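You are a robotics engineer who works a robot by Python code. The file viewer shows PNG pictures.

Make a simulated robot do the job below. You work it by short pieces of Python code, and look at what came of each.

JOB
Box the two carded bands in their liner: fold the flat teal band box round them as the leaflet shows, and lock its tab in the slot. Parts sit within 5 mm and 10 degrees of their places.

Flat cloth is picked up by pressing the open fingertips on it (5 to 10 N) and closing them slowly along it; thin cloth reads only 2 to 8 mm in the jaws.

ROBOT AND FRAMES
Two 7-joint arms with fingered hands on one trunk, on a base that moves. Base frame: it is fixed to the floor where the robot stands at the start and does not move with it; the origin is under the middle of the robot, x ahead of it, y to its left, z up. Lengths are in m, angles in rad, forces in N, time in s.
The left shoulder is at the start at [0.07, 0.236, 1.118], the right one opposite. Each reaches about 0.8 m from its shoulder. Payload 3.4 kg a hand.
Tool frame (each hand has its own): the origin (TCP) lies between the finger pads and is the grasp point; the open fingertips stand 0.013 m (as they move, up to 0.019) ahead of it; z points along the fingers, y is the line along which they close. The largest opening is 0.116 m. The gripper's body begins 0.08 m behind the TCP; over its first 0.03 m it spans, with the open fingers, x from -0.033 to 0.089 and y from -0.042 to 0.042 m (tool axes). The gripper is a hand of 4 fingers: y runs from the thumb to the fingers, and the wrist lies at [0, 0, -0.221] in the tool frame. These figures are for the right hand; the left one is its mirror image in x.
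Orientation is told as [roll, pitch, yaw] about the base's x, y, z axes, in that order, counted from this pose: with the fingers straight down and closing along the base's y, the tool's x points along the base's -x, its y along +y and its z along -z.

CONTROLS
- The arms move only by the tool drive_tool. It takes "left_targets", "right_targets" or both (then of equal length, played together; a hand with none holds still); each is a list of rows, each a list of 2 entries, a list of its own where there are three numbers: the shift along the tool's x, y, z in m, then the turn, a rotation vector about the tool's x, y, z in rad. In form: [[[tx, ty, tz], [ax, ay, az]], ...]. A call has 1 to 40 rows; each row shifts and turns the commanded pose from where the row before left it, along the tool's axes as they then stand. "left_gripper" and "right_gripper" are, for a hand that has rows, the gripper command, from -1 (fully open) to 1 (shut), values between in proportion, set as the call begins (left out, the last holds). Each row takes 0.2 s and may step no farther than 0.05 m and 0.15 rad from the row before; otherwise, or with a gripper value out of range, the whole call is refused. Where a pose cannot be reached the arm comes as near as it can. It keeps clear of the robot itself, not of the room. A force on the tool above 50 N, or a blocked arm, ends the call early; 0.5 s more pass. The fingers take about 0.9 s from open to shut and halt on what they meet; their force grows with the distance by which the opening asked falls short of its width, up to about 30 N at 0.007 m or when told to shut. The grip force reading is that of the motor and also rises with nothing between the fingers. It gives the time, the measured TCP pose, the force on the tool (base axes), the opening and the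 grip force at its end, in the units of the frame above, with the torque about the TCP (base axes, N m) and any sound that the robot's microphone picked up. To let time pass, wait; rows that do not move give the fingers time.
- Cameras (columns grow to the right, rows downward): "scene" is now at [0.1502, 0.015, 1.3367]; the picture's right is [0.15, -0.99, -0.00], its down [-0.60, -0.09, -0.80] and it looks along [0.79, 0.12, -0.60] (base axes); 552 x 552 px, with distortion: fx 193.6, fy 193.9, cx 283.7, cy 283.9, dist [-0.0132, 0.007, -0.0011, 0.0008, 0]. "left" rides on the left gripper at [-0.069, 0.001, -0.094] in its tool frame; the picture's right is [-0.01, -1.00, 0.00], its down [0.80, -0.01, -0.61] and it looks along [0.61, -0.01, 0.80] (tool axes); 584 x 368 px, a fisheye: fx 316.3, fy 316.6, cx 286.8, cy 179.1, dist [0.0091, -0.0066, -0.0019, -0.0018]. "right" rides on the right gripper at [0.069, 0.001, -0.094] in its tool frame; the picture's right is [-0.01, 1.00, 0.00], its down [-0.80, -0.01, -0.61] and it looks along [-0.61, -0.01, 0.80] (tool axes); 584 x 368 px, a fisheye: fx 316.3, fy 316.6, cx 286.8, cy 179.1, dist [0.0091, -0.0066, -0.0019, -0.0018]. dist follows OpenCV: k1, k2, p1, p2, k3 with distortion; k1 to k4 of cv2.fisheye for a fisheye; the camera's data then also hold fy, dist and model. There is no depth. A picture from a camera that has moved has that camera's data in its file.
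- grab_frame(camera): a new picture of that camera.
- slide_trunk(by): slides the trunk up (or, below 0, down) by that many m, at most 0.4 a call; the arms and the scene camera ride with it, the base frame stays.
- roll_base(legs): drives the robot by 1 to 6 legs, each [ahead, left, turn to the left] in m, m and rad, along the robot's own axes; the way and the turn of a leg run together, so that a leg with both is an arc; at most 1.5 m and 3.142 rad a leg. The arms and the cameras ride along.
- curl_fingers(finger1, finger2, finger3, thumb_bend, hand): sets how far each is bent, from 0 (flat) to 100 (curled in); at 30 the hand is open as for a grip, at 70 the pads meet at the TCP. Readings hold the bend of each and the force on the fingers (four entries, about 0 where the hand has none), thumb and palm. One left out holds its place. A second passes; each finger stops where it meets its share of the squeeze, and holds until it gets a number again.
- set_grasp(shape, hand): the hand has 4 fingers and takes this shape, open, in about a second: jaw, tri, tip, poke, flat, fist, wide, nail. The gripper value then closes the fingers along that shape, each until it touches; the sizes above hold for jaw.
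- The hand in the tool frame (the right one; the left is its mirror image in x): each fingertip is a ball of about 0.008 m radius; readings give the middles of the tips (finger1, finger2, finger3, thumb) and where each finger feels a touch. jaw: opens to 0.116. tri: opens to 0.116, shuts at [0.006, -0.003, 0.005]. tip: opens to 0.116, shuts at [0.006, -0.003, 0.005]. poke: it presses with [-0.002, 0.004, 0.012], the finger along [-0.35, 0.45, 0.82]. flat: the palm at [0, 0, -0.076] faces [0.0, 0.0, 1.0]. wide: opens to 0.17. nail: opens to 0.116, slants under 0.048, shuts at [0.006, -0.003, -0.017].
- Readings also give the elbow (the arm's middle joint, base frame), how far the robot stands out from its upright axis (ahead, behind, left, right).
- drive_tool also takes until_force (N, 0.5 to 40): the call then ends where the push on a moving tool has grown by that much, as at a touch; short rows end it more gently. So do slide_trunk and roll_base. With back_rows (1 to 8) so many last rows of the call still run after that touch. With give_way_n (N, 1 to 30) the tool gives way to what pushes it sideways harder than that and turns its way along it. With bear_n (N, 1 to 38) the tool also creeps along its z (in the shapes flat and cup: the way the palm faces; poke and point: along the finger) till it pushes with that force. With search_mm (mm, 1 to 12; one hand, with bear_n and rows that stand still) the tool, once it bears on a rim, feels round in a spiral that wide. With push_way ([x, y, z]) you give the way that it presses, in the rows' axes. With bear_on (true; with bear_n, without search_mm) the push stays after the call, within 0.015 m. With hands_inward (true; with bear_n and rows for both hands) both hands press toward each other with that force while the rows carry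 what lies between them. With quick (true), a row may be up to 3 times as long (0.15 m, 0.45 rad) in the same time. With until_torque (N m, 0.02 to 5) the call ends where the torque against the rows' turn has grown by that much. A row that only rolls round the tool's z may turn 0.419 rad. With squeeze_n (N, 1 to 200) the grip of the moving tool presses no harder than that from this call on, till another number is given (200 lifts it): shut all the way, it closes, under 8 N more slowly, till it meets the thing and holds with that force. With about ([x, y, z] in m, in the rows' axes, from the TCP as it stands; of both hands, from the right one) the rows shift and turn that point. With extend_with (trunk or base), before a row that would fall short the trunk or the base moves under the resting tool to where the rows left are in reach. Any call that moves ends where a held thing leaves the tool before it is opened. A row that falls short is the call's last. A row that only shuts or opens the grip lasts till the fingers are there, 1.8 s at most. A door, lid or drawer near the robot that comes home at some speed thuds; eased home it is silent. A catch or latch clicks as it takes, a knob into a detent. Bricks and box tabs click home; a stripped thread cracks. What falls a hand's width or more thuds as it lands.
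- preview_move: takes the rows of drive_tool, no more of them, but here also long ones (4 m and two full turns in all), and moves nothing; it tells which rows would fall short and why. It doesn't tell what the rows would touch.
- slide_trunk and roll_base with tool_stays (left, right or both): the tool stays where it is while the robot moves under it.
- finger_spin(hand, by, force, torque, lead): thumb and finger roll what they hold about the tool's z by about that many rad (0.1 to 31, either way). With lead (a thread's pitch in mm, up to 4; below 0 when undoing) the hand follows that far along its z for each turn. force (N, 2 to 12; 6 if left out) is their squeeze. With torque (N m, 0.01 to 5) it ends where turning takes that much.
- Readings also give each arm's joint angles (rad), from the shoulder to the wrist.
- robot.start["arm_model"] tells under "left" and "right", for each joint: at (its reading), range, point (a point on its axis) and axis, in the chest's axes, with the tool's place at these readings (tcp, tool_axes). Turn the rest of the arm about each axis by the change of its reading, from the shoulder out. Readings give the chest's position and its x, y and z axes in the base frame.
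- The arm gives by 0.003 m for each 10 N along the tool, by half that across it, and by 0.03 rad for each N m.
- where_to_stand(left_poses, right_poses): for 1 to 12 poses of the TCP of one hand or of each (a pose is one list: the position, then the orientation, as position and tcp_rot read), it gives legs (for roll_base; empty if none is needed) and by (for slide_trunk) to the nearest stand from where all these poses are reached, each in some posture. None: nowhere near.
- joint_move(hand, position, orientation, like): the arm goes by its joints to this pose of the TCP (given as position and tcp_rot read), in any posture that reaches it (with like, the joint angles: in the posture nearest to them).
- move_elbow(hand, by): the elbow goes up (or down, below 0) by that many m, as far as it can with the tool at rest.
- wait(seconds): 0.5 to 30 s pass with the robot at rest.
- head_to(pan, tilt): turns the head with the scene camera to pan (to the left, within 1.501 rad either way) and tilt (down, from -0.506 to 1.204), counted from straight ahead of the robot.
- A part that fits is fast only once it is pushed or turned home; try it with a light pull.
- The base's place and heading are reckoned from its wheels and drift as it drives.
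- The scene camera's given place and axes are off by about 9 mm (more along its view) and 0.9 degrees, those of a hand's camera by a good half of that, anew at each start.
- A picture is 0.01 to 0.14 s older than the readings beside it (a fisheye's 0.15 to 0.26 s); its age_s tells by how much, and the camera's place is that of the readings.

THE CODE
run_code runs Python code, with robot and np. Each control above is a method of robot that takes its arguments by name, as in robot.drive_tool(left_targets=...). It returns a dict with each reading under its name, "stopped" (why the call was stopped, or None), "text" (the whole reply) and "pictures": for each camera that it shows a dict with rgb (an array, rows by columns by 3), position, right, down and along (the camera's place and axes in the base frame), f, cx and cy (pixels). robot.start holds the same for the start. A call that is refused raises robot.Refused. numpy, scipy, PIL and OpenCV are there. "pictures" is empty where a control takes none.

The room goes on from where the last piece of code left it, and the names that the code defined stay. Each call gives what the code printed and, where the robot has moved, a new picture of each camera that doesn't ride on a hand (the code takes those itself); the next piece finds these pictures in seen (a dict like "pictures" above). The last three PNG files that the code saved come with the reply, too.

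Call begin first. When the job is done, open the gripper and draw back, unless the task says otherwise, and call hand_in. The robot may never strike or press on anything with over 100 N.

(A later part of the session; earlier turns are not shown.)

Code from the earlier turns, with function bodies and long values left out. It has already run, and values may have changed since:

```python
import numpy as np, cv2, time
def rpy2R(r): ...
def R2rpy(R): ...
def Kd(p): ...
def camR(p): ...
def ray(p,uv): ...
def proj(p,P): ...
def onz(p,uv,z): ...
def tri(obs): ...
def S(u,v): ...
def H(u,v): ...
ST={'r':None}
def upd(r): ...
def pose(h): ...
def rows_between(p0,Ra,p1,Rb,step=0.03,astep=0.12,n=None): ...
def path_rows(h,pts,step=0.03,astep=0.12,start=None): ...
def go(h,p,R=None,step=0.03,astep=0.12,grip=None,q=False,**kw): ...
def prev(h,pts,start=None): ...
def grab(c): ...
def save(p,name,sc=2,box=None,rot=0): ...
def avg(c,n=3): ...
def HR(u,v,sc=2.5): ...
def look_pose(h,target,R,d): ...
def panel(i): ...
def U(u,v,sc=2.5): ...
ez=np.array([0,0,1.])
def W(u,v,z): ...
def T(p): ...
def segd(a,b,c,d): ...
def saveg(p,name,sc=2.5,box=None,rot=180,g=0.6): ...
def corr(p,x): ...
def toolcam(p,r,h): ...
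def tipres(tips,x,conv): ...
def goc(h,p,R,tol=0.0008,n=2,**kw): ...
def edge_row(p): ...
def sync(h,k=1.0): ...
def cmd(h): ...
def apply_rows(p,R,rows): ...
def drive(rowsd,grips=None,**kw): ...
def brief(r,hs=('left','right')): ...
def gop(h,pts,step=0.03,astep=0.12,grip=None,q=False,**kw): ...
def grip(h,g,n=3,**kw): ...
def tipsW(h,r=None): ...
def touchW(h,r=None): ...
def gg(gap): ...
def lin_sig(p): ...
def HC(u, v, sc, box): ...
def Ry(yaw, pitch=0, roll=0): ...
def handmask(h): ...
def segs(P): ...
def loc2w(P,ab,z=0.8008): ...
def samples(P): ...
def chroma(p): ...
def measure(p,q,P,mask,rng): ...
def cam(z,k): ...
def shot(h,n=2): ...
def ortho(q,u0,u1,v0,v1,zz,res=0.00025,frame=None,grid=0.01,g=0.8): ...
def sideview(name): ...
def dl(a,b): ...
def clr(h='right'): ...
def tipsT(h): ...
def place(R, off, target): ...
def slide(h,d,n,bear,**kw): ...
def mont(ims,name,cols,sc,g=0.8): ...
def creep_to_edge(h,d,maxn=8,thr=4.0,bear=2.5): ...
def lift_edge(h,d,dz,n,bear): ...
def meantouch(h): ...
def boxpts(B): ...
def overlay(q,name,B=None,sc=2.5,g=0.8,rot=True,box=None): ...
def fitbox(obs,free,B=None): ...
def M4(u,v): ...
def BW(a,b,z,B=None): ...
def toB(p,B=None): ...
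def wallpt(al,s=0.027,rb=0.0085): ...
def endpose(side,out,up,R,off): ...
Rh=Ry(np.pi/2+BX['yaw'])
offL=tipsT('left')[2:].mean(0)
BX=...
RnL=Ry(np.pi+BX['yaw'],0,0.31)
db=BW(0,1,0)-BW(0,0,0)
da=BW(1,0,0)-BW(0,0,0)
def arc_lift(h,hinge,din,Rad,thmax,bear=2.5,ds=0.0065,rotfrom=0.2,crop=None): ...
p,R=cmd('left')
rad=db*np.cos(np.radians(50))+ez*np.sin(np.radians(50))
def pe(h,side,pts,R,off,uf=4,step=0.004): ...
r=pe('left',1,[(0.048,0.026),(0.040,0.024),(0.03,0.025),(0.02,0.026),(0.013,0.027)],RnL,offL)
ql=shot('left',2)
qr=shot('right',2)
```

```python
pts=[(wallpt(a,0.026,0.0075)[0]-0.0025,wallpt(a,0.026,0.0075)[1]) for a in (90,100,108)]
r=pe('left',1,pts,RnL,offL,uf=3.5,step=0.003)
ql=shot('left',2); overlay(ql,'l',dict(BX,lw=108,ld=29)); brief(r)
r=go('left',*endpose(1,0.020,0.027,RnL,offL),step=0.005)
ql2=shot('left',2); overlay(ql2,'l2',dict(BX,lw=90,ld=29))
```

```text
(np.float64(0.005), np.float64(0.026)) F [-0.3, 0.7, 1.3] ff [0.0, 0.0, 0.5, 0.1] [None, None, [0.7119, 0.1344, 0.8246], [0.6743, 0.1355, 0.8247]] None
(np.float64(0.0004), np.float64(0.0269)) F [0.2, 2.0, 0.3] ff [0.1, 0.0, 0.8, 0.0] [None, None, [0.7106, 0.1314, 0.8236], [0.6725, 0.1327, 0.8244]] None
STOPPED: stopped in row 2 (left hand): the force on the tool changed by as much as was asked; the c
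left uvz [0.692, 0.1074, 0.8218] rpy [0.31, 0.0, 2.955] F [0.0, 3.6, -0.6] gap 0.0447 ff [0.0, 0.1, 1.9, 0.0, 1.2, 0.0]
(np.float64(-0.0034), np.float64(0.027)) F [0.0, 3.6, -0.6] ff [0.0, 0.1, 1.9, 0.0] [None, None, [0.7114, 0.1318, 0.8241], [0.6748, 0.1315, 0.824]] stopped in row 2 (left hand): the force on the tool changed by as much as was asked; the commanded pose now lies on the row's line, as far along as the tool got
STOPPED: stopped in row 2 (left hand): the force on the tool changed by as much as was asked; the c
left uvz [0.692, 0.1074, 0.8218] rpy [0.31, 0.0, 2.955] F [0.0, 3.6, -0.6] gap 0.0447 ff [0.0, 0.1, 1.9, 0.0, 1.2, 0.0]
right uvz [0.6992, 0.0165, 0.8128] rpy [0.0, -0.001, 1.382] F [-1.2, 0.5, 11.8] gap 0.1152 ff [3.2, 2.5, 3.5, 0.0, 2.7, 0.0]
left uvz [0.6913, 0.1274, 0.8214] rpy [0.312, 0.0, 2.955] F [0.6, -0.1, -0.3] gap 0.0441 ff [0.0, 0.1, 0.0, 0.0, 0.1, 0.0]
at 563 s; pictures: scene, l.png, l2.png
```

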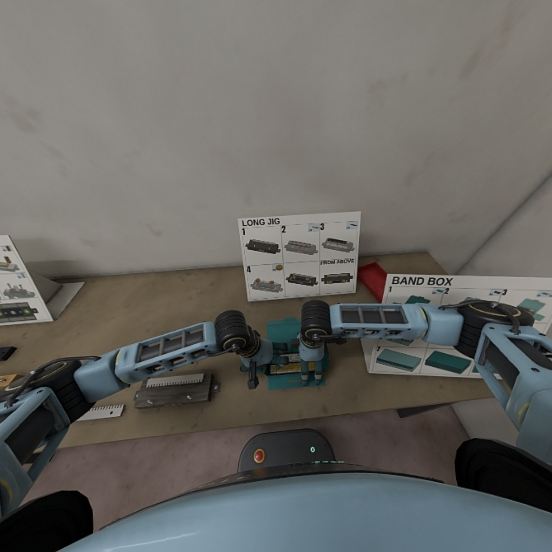

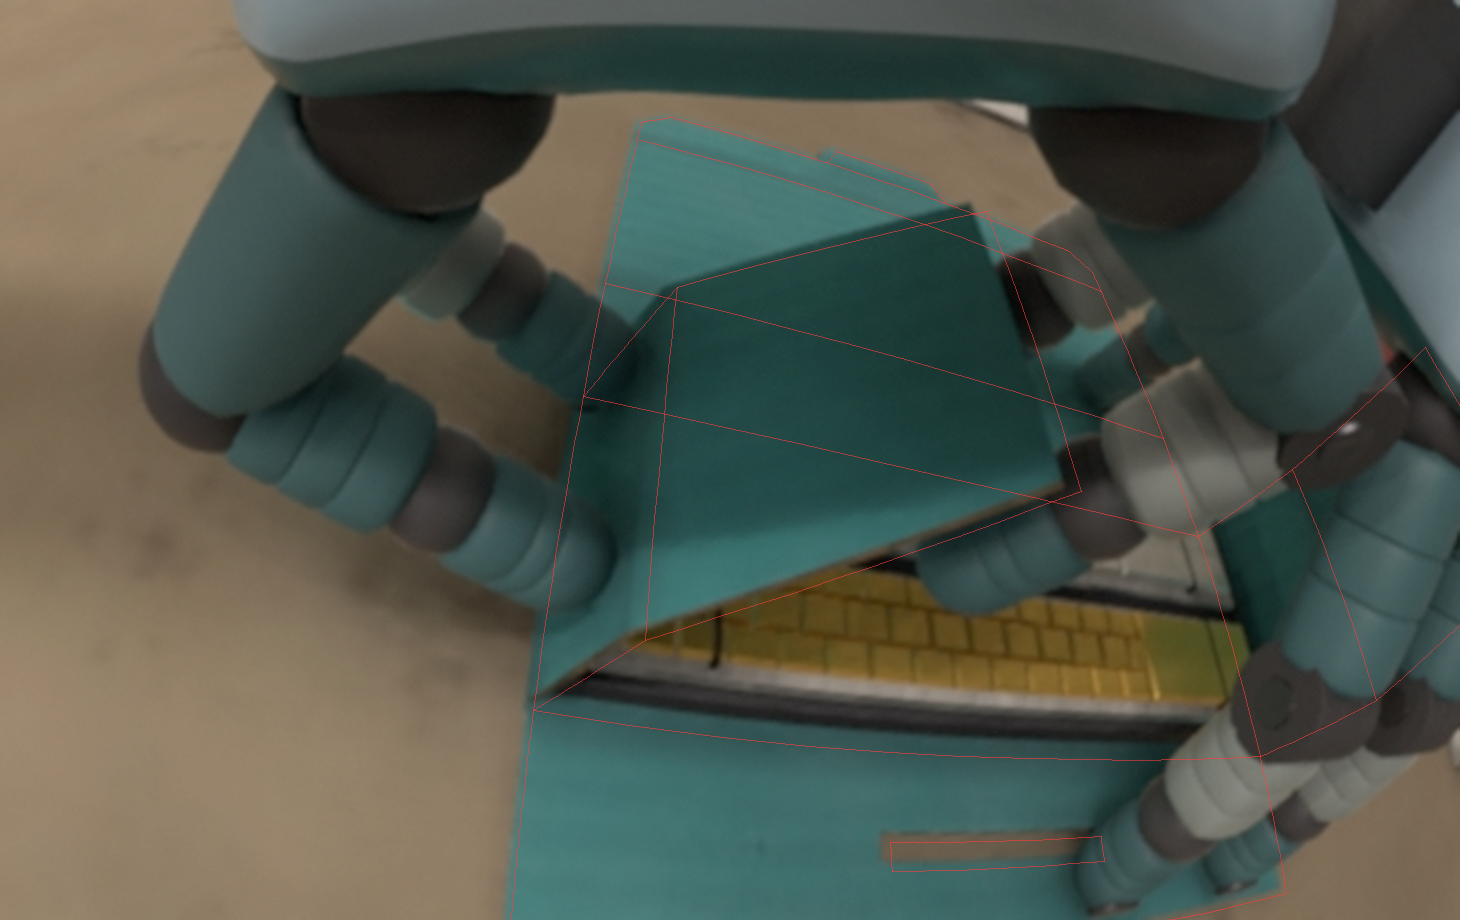

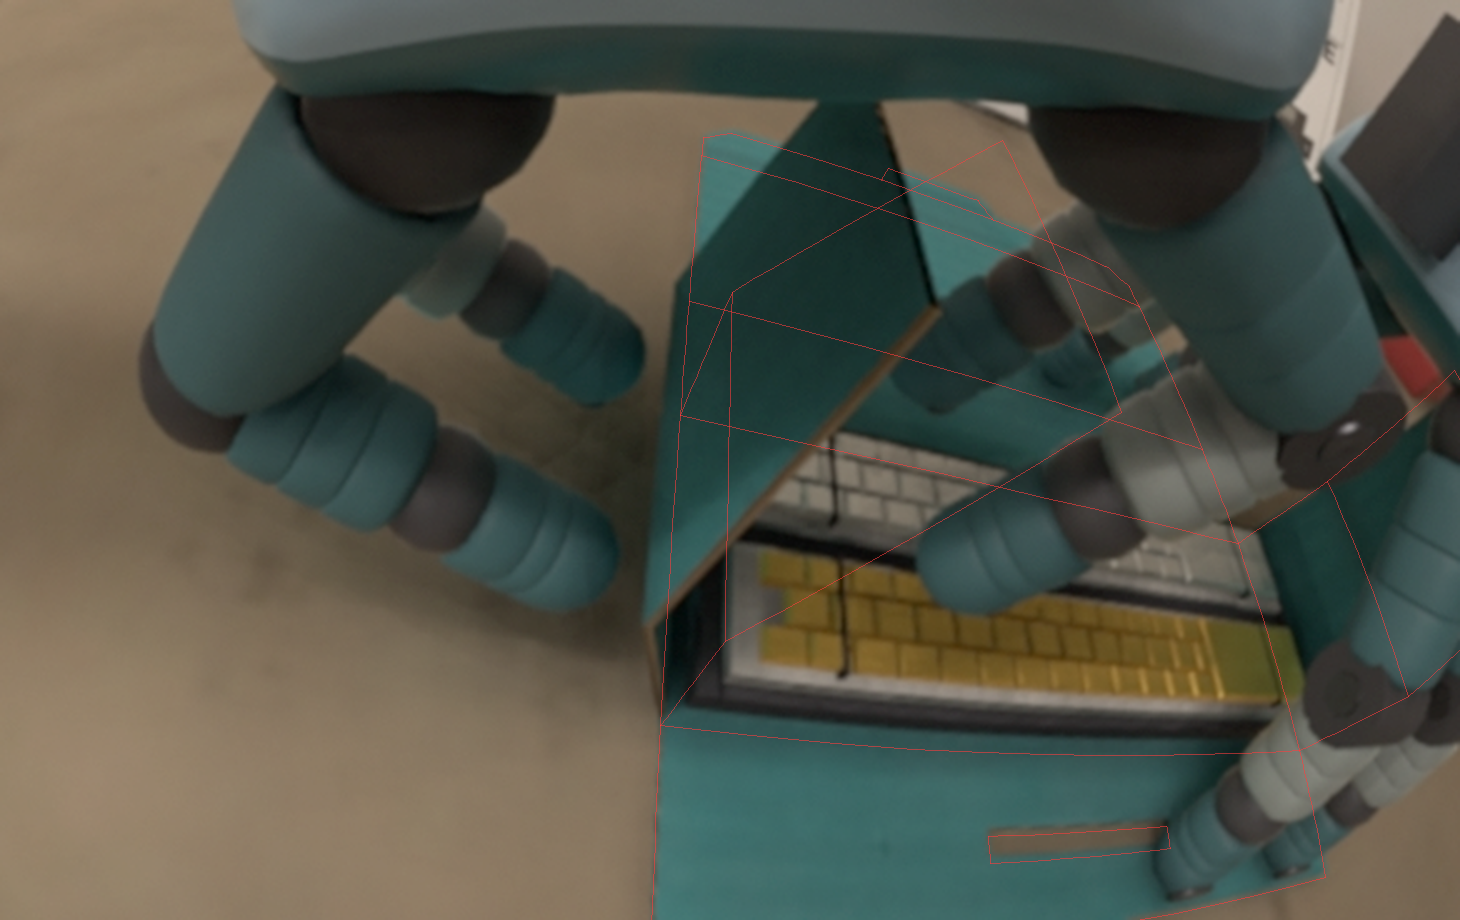

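```python
print(list(boxpts(BX).keys()))
B1=fitbox([(ql,'lf0',HR(528,702)),(ql,'lf1',HR(632,636)),(ql,'lb1',HR(665,287)),(ql,'lf2',HR(1062,485)),(ql,'lb2',HR(970,205)),(ql,'ls0',HR(883,832))],['cu','cv','lw','ld'],dict(BX,lw=105,ld=29)); print(B1)
B2=fitbox([(ql2,'lf0',HR(660,706)),(ql2,'lf1',HR(644,622)),(ql2,'lb1',HR(676,286)),(ql2,'lf2',HR(938,310)),(ql2,'ls0',HR(988,828))],['cu','cv','lw','ld'],dict(BX,lw=75,ld=29)); print(B2)
print(BX)
P=boxpts(BX)
for k in P: print(k,np.round(toB(P[k]),4),end='; ')
```

```text
['rf0', 'rf1', 'rf2', 'rb0', 'rb1', 'rb2', 'rF', 'rs0', 'rs1', 'rB1', 'rB2', 'rB3', 'rB4', 'rT0', 'rT1', 'lf0', 'lf1', 'lf2', 'lb0', 'lb1', 'lb2', 'lF', 'ls0', 'ls1', 'lB1', 'lB2', 'lB3', 'lB4', 'lT0', 'lT1']
{'cu': 0.6906, 'cv': 0.058, 'lw': 107.2878, 'ld': 30.0211} res [ 1.6 -1.1  1.   1.8 -0.5  2.2 -1.7  0.8 -2.1  0.1  0.4 -2.3]
{'cu': 0.6906118751356423, 'cv': 0.058045113865988936, 'yaw': -0.026861598800324713, 'rw': 83, 'rd': 19, 'lw': 107.28779652828628, 'ld': 30.02114560176571, 'fw': 0, 'bw': 0, 'lid': 0, 'lip': 0, 'tab': 0}
{'cu': 0.6916, 'cv': 0.0563, 'lw': 72.9426, 'ld': 31.2252} res [-0.7 -3.6  0.2  0.3  0.5  3.2 -0.4  0.7  0.1  0.4]
{'cu': 0.6915806115070422, 'cv': 0.05634465693416571, 'yaw': -0.026861598800324713, 'rw': 83, 'rd': 19, 'lw': 72.94255443755753, 'ld': 31.225188919089472, 'fw': 0, 'bw': 0, 'lid': 0, 'lip': 0, 'tab': 0}
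{'cu': 0.689836097011038, 'cv': 0.05647371086594429, 'yaw': -0.026861598800324713, 'rw': 83, 'rd': 19, 'lw': 0, 'ld': 0, 'fw': 0, 'bw': 0, 'lid': 0, 'lip': 0, 'tab': 0}
rf0 [-0.032  -0.0828  0.    ]; rf1 [-0.032  -0.0869  0.0337]; rf2 [-0.0255 -0.0761  0.0846]; rb0 [ 0.032  -0.0828  0.    ]; rb1 [ 0.032  -0.0869  0.0337]; rb2 [ 0.0255 -0.0761  0.0846]; rF [-0.067  -0.0828  0.    ]; rs0 [-0.048  -0.0235  0.    ]; rs1 [-0.053  -0.0235  0.    ]; rB1 [ 0.067  -0.0828  0.    ]; rB2 [ 0.134  -0.0828  0.    ]; rB3 [ 0.145  -0.0828  0.    ]; rB4 [ 0.153 -0.074  0.   ]; rT0 [ 0.153 -0.022  0.   ]; rT1 [ 0.163 -0.018  0.   ]; lf0 [-0.032   0.0828  0.    ]; lf1 [-0.032   0.1168  0.    ]; lf2 [-0.0255  0.1688  0.    ]; lb0 [0.032  0.0828 0.    ]; lb1 [0.032  0.1168 0.    ]; lb2 [0.0255 0.1688 0.    ]; lF [-0.067   0.0828  0.    ]; ls0 [-0.048   0.0235  0.    ]; ls1 [-0.053   0.0235  0.    ]; lB1 [0.067  0.0828 0.    ]; lB2 [0.134  0.0828 0.    ]; lB3 [0.145  0.0828 0.    ]; lB4 [0.153 0.074 0.   ]; lT0 [0.153 0.022 0.   ]; lT1 [0.163 0.018 0.   ];
at 563 s; pictures: none, as the robot has not moved
```

```python
qr0=shot('right',3)
pts=[(wallpt(a,0.027,0.0075)[0]-0.0005,wallpt(a,0.027,0.0075)[1]) for a in (90,105,112,118)]
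r=pe('left',1,pts,RnL,offL,uf=4,step=0.003)
ql=shot('left',2); qr1=shot('right',3)
r=upd(robot.wait(seconds=6)) or ST['r']; print(ST['r']['left_contact_force'],ST['r']['left_finger forces'])
ql1=shot('left',2)
r=go('left',*endpose(1,0.020,0.027,RnL,offL),step=0.005)
ql2=shot('left',2); 
overlay(ql1,'l',dict(BX,lw=112,ld=30)); overlay(ql2,'l2',dict(BX,lw=73,ld=30))
c=lambda q: cv2.resize(q['rgb'][::-1,::-1][40:130,200:350].copy(),None,fx=5,fy=5,interpolation=cv2.INTER_CUBIC)
mont([c(qr0),c(qr1)],'m',2,1)
```

```text
(np.float64(0.007), np.float64(0.027)) F [-0.5, 1.3, 0.4] ff [0.1, 0.0, 0.2, 0.0] [] None
(np.float64(-0.0002), np.float64(0.028)) F [0.6, 1.0, 0.4] ff [0.1, 0.0, 0.3, 0.1] [] None
(np.float64(-0.0037), np.float64(0.0278)) F [-0.2, 3.2, -0.1] ff [0.0, 0.0, 1.8, 0.0] [None, None, [0.7113, 0.1316, 0.825], [0.6745, 0.1322, 0.8259]] None
(np.float64(-0.0066), np.float64(0.0274)) F [-0.2, 6.7, 0.5] ff [0.1, 0.0, 3.6, 0.0] [None, None, [0.712, 0.1307, 0.8246], [0.6751, 0.1311, 0.8241]] None
[-0.1, 1.7, 0.1] [0.0, 0.1, 1.2, 0.0, 0.7, 0.1]
left uvz [0.692, 0.1279, 0.8221] rpy [0.311, 0.001, 2.954] F [-0.2, 0.2, 0.0] gap 0.0452 ff [0.0, 0.0, 0.0, 0.0, 0.0, 0.0]
at 576 s; pictures: scene, l.png, l2.png, m.png
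```

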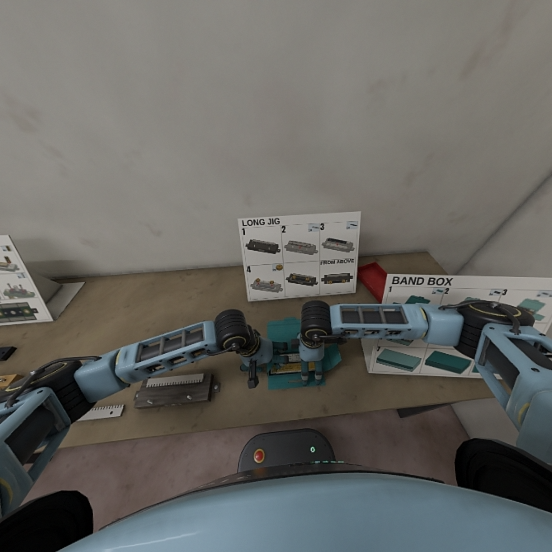

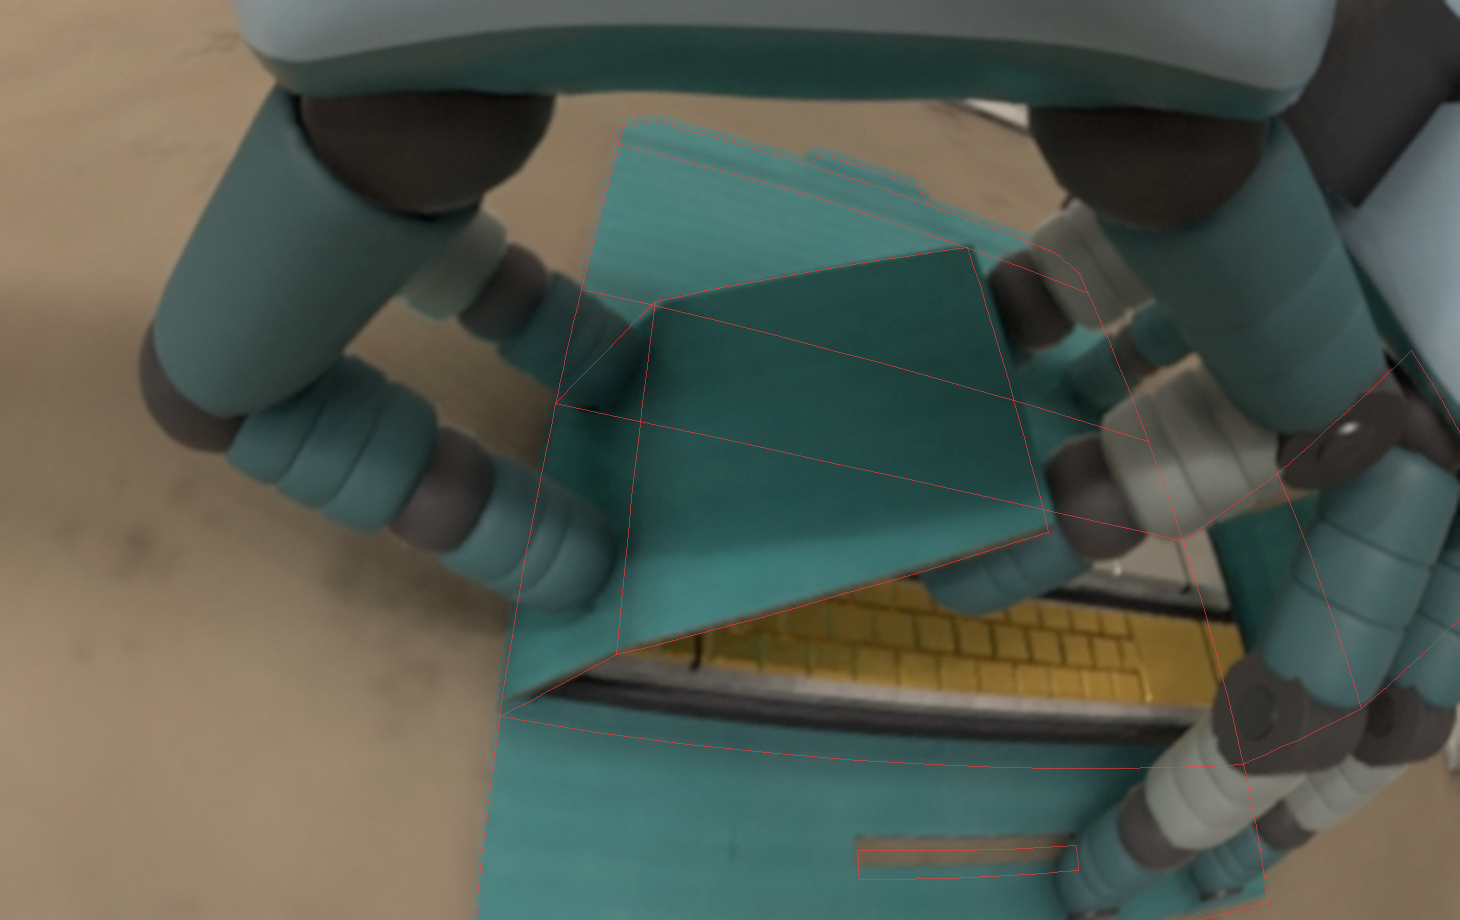

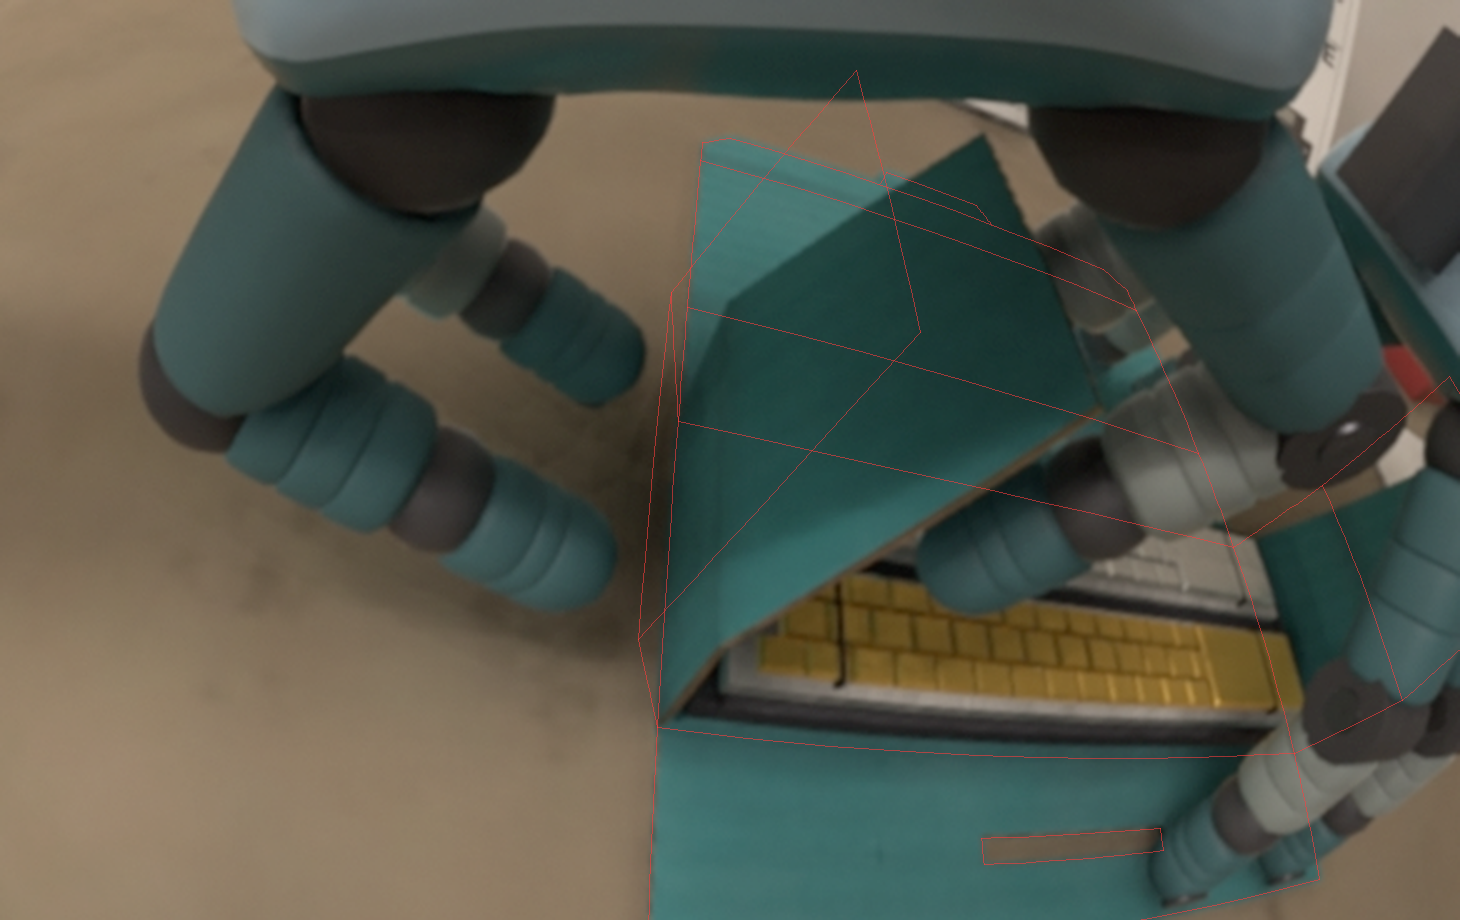

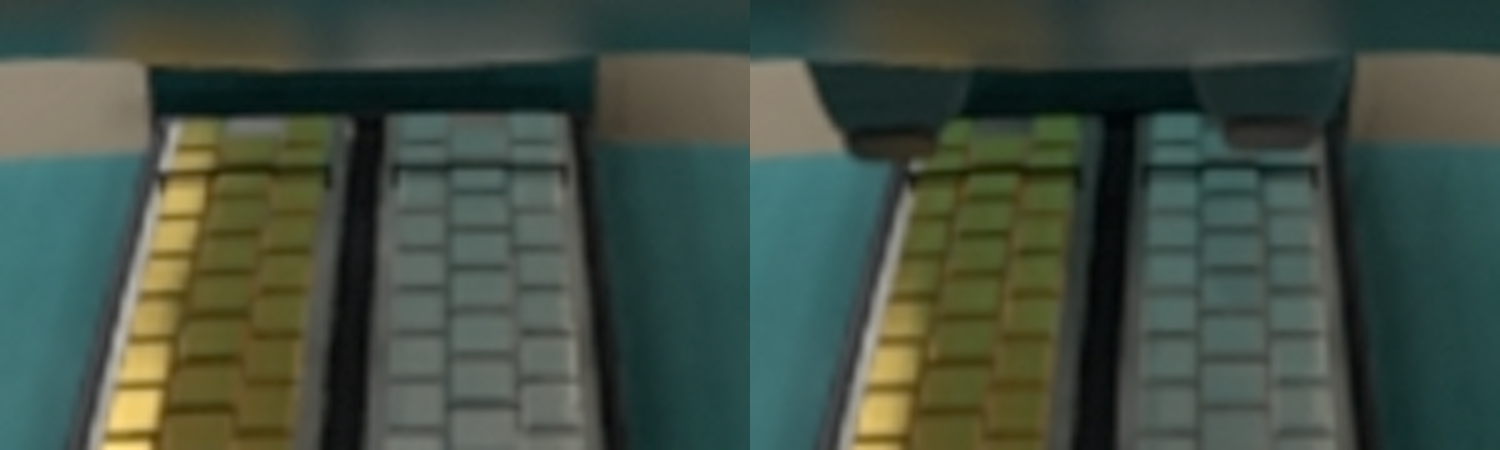

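```python
qr=shot('right',2); overlay(qr,'r',BX); overlay(qr1,'r1',BX); overlay(qr0,'r0',BX); brief(ST['r'])
```

```text
left uvz [0.692, 0.1279, 0.8221] rpy [0.311, 0.001, 2.954] F [-0.2, 0.2, 0.0] gap 0.0452 ff [0.0, 0.0, 0.0, 0.0, 0.0, 0.0]
right uvz [0.6992, 0.0162, 0.8126] rpy [0.001, 0.001, 1.384] F [1.2, 0.7, 10.8] gap 0.1146 ff [2.4, 3.7, 2.5, 0.0, 2.2, 0.0]
at 576 s; pictures: r.png, r1.png, r0.png
```

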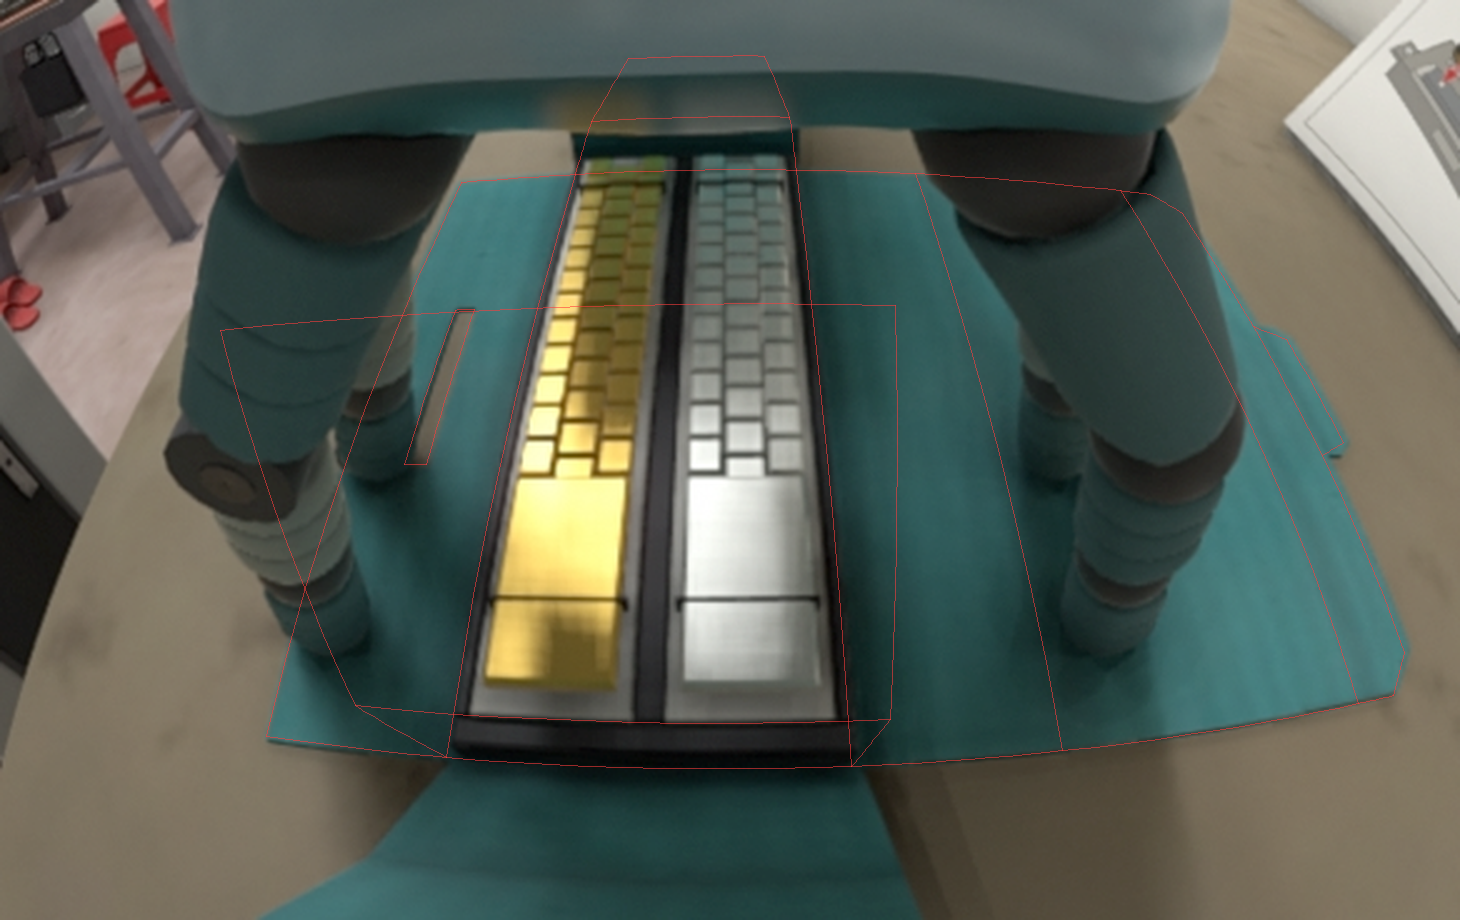

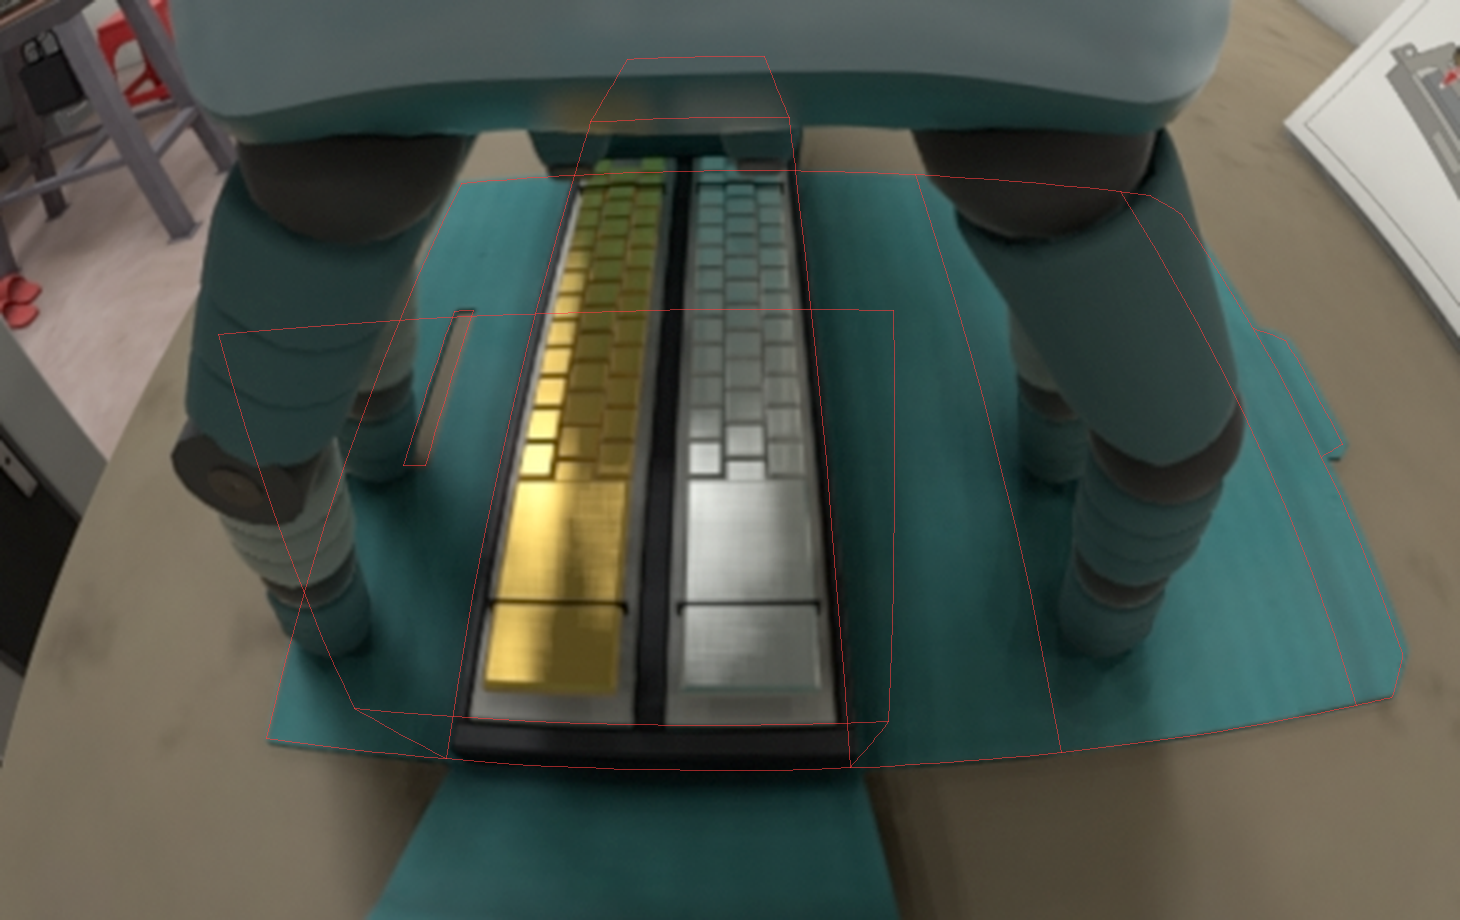

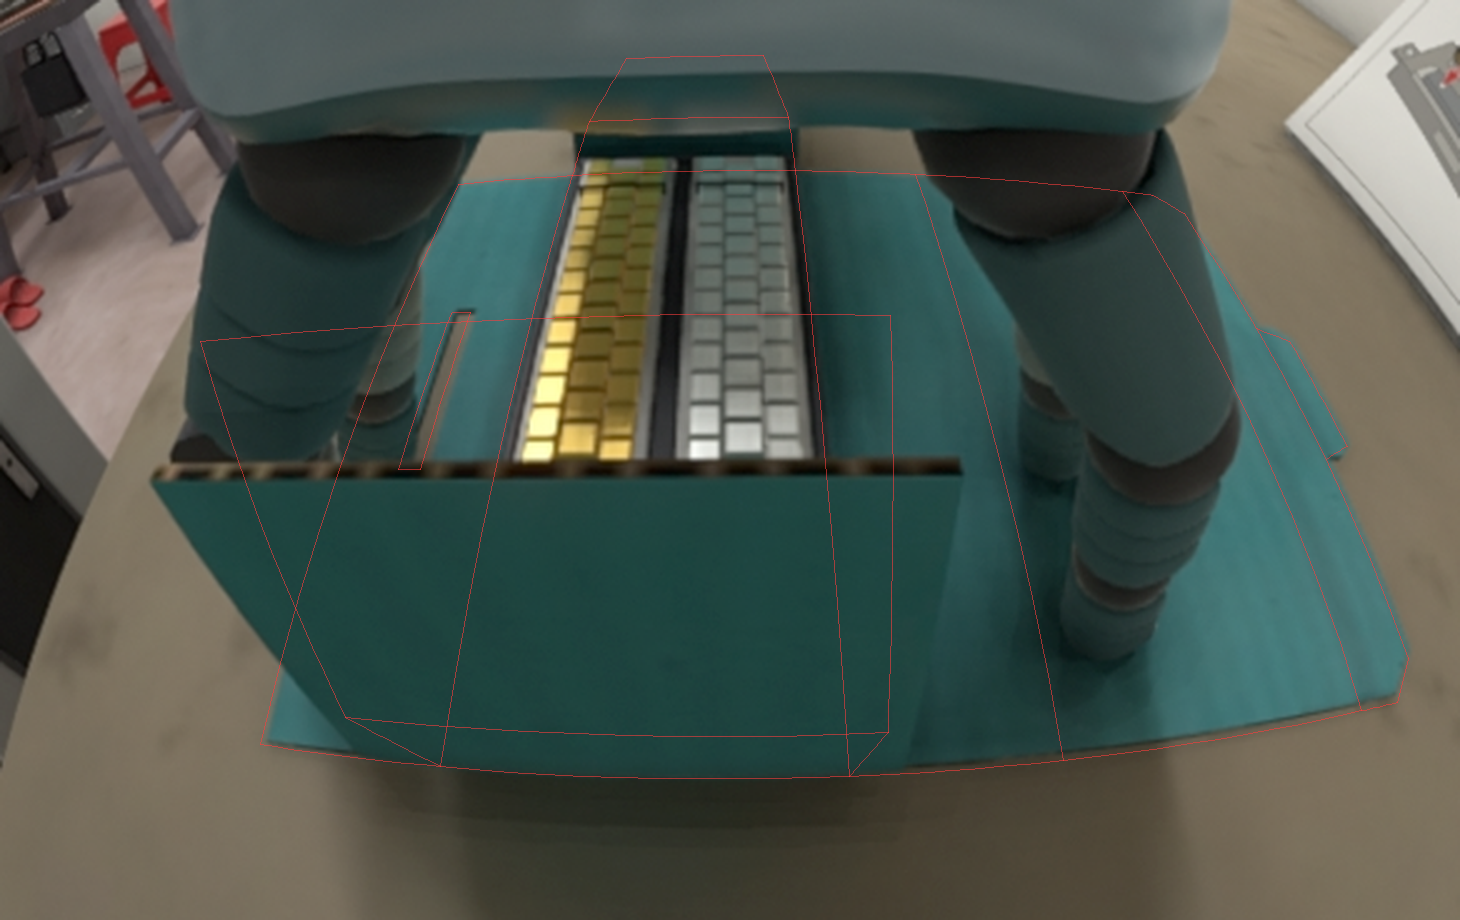

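```python
qr=shot('right',6)
saveg(qr,'z',7,(160,270,370,340),g=0.5)
ql=shot('left',6)
saveg(ql,'zl',7,(240,220,440,320),g=0.5)
saveg(ql,'zl2',7,(440,190,584,320),g=0.5)
```

```text
at 576 s; pictures: z.png, zl.png, zl2.png
```

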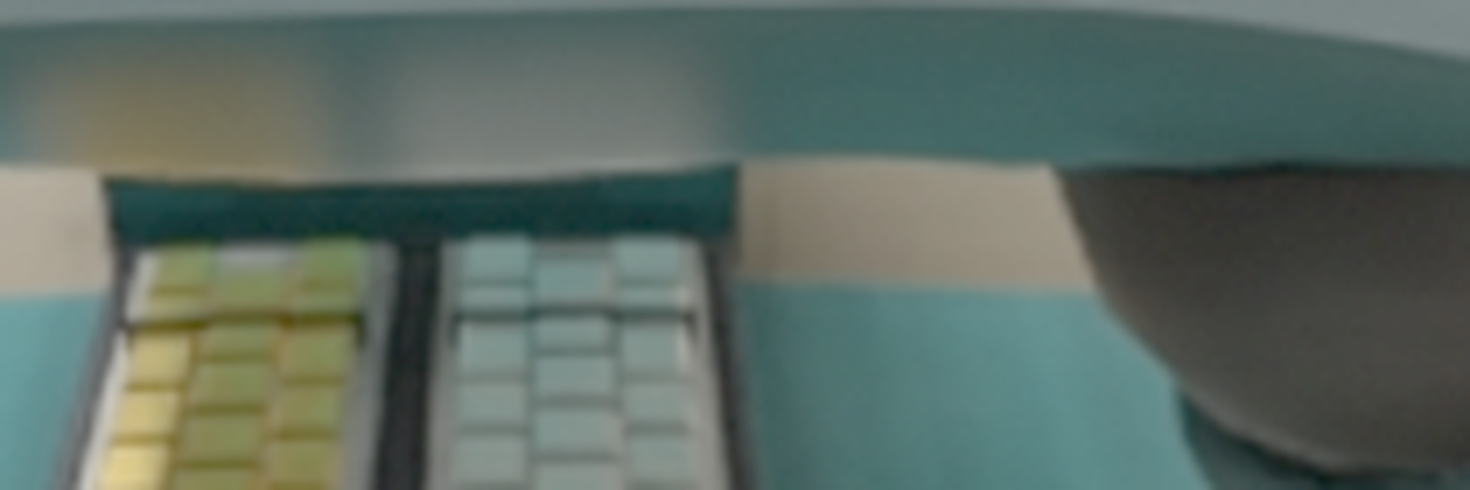

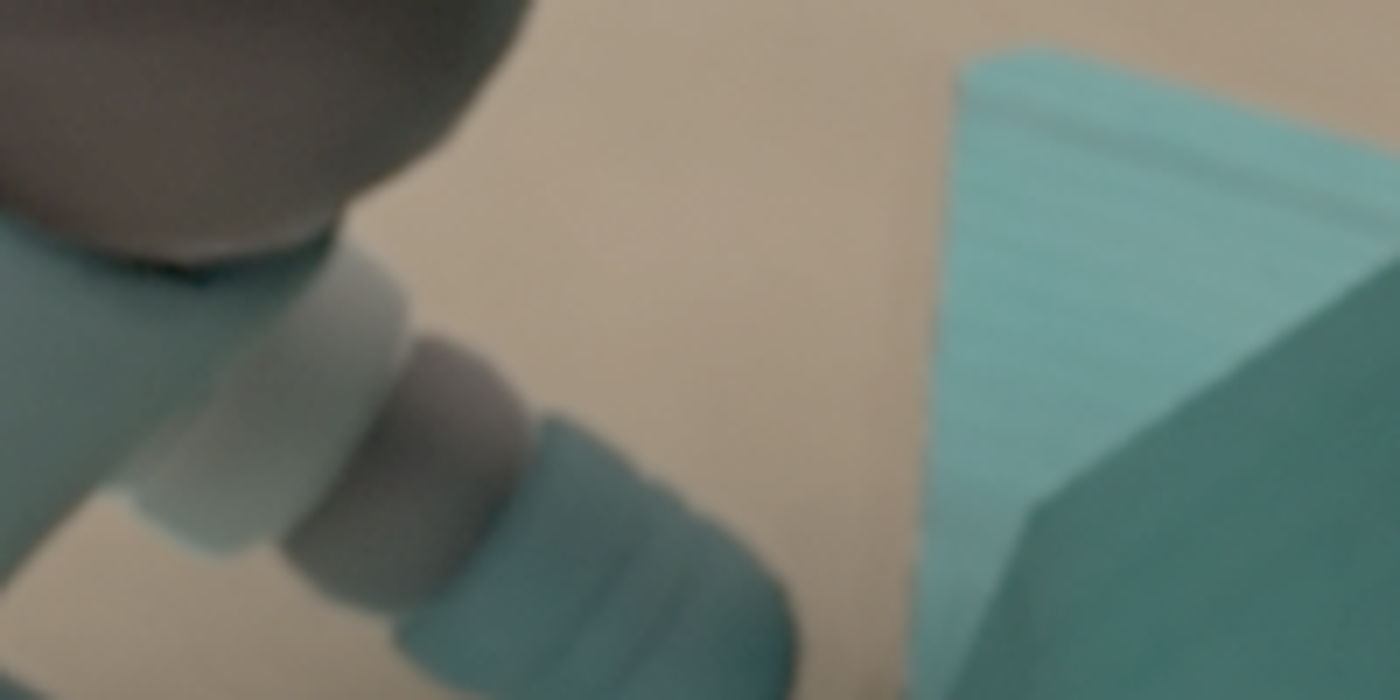

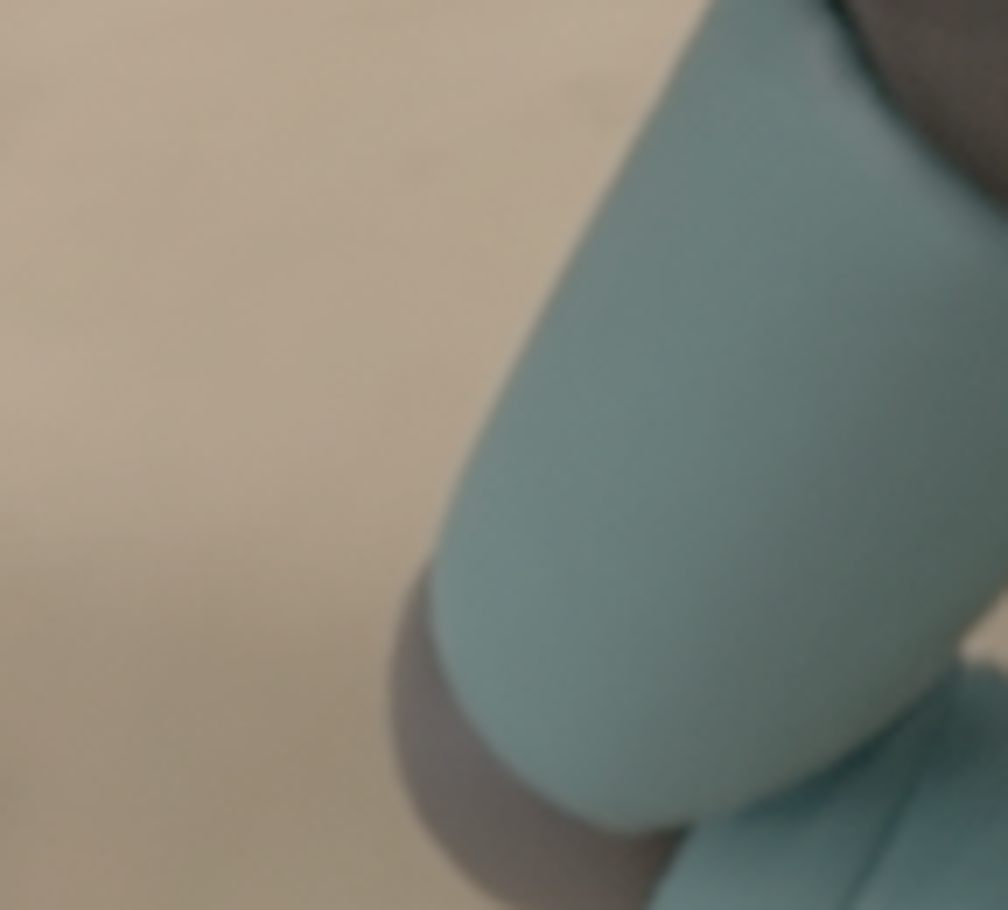

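```python
from PIL import Image
def zr(q,name,box,sc=3,g=0.55,ret=False):
    # box in 2.5x rotated picture px
    im=q['rgb'][::-1,::-1].astype(np.float32)
    x0,y0,x1,y1=box
    M=np.array([[1/(2.5*sc),0,(x0+0.5/sc)/2.5-0.5],[0,1/(2.5*sc),(y0+0.5/sc)/2.5-0.5]])
    o=cv2.warpAffine(np.ascontiguousarray(im),M,(int((x1-x0)*sc),int((y1-y0)*sc)),flags=cv2.INTER_CUBIC|cv2.WARP_INVERSE_MAP)
    o=(255*(np.clip(o,0,255)/255)**g).astype(np.uint8)
    if ret: return o
    Image.fromarray(o).save(name+'.png')
def ZP(box,sc,x,y): return HR(box[0]+x/sc,box[1]+y/sc)
zr(qr,'z',(400,660,900,860),3)
zr(ql,'zl',(600,540,1340,800),2)
```

```text
at 576 s; pictures: z.png, zl.png
```

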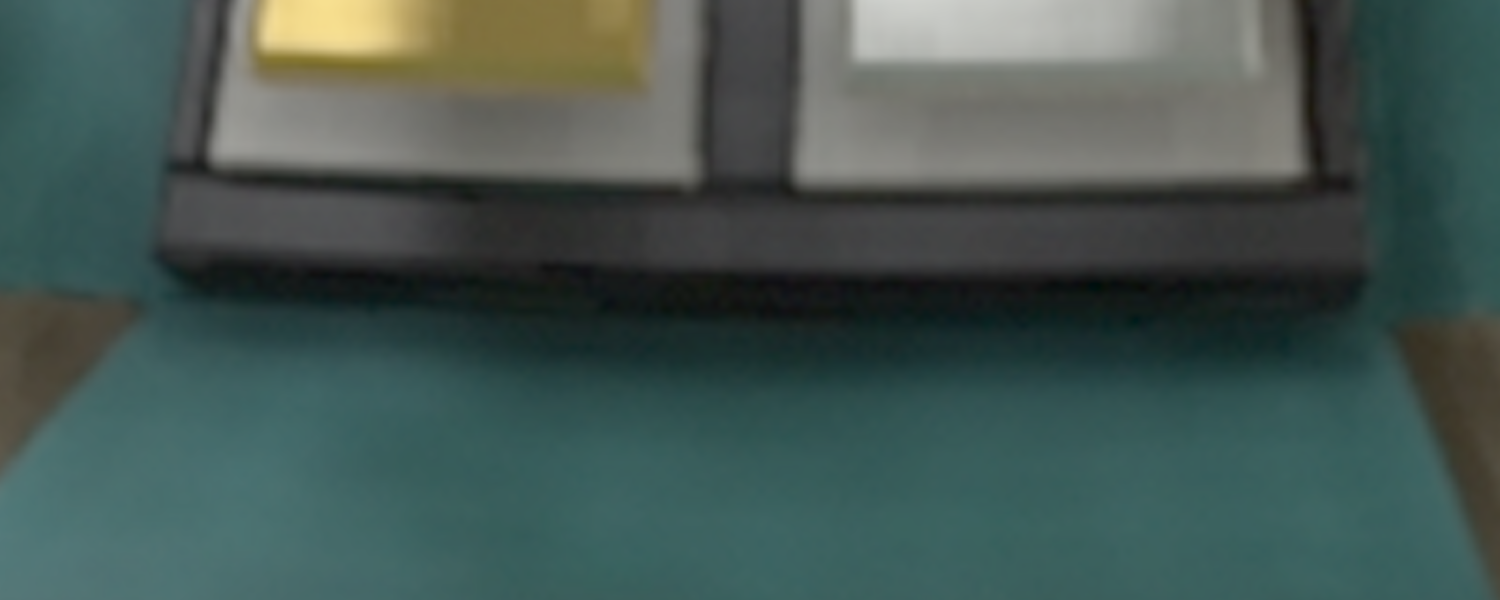

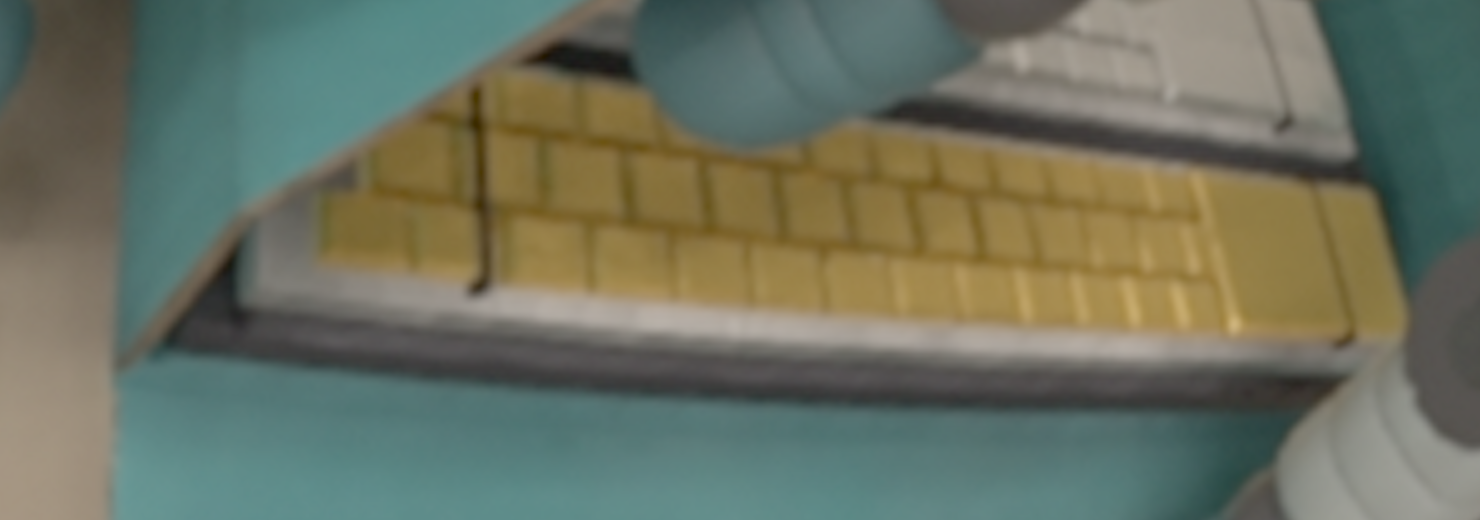

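```python
sync('left'); sync('right')
p,R=cmd('right'); r=go('right',p+ez*0.012,Rh,step=0.006,q=True)
r=go('right',W(0.6996,-0.01,0.93),Rh,step=0.025)
r=go('left',*endpose(1,0.030,0.027,RnL,offL),step=0.01,q=True)
print(tipsW('left'))
ql=shot('left',2); overlay(ql,'l',dict(BX,lw=89,ld=30,rw=30))
qr=shot('right',2); overlay(qr,'r',dict(BX,lw=89,ld=30,rw=30))
```

```text
right uvz [0.6999, -0.0107, 0.9272] rpy [0.001, 0.002, 1.384] F [-0.6, 0.7, 0.8] gap 0.1158 ff [0.1, 0.0, 0.0, 0.0, 0.0, 0.0]
[[0.67356865 0.11826774 0.84227609]
 [0.71167647 0.11803571 0.84257599]
 [0.71260008 0.16905155 0.82680574]
 [0.67665455 0.17145521 0.82495068]]
at 580 s; pictures: scene, l.png, r.png
```

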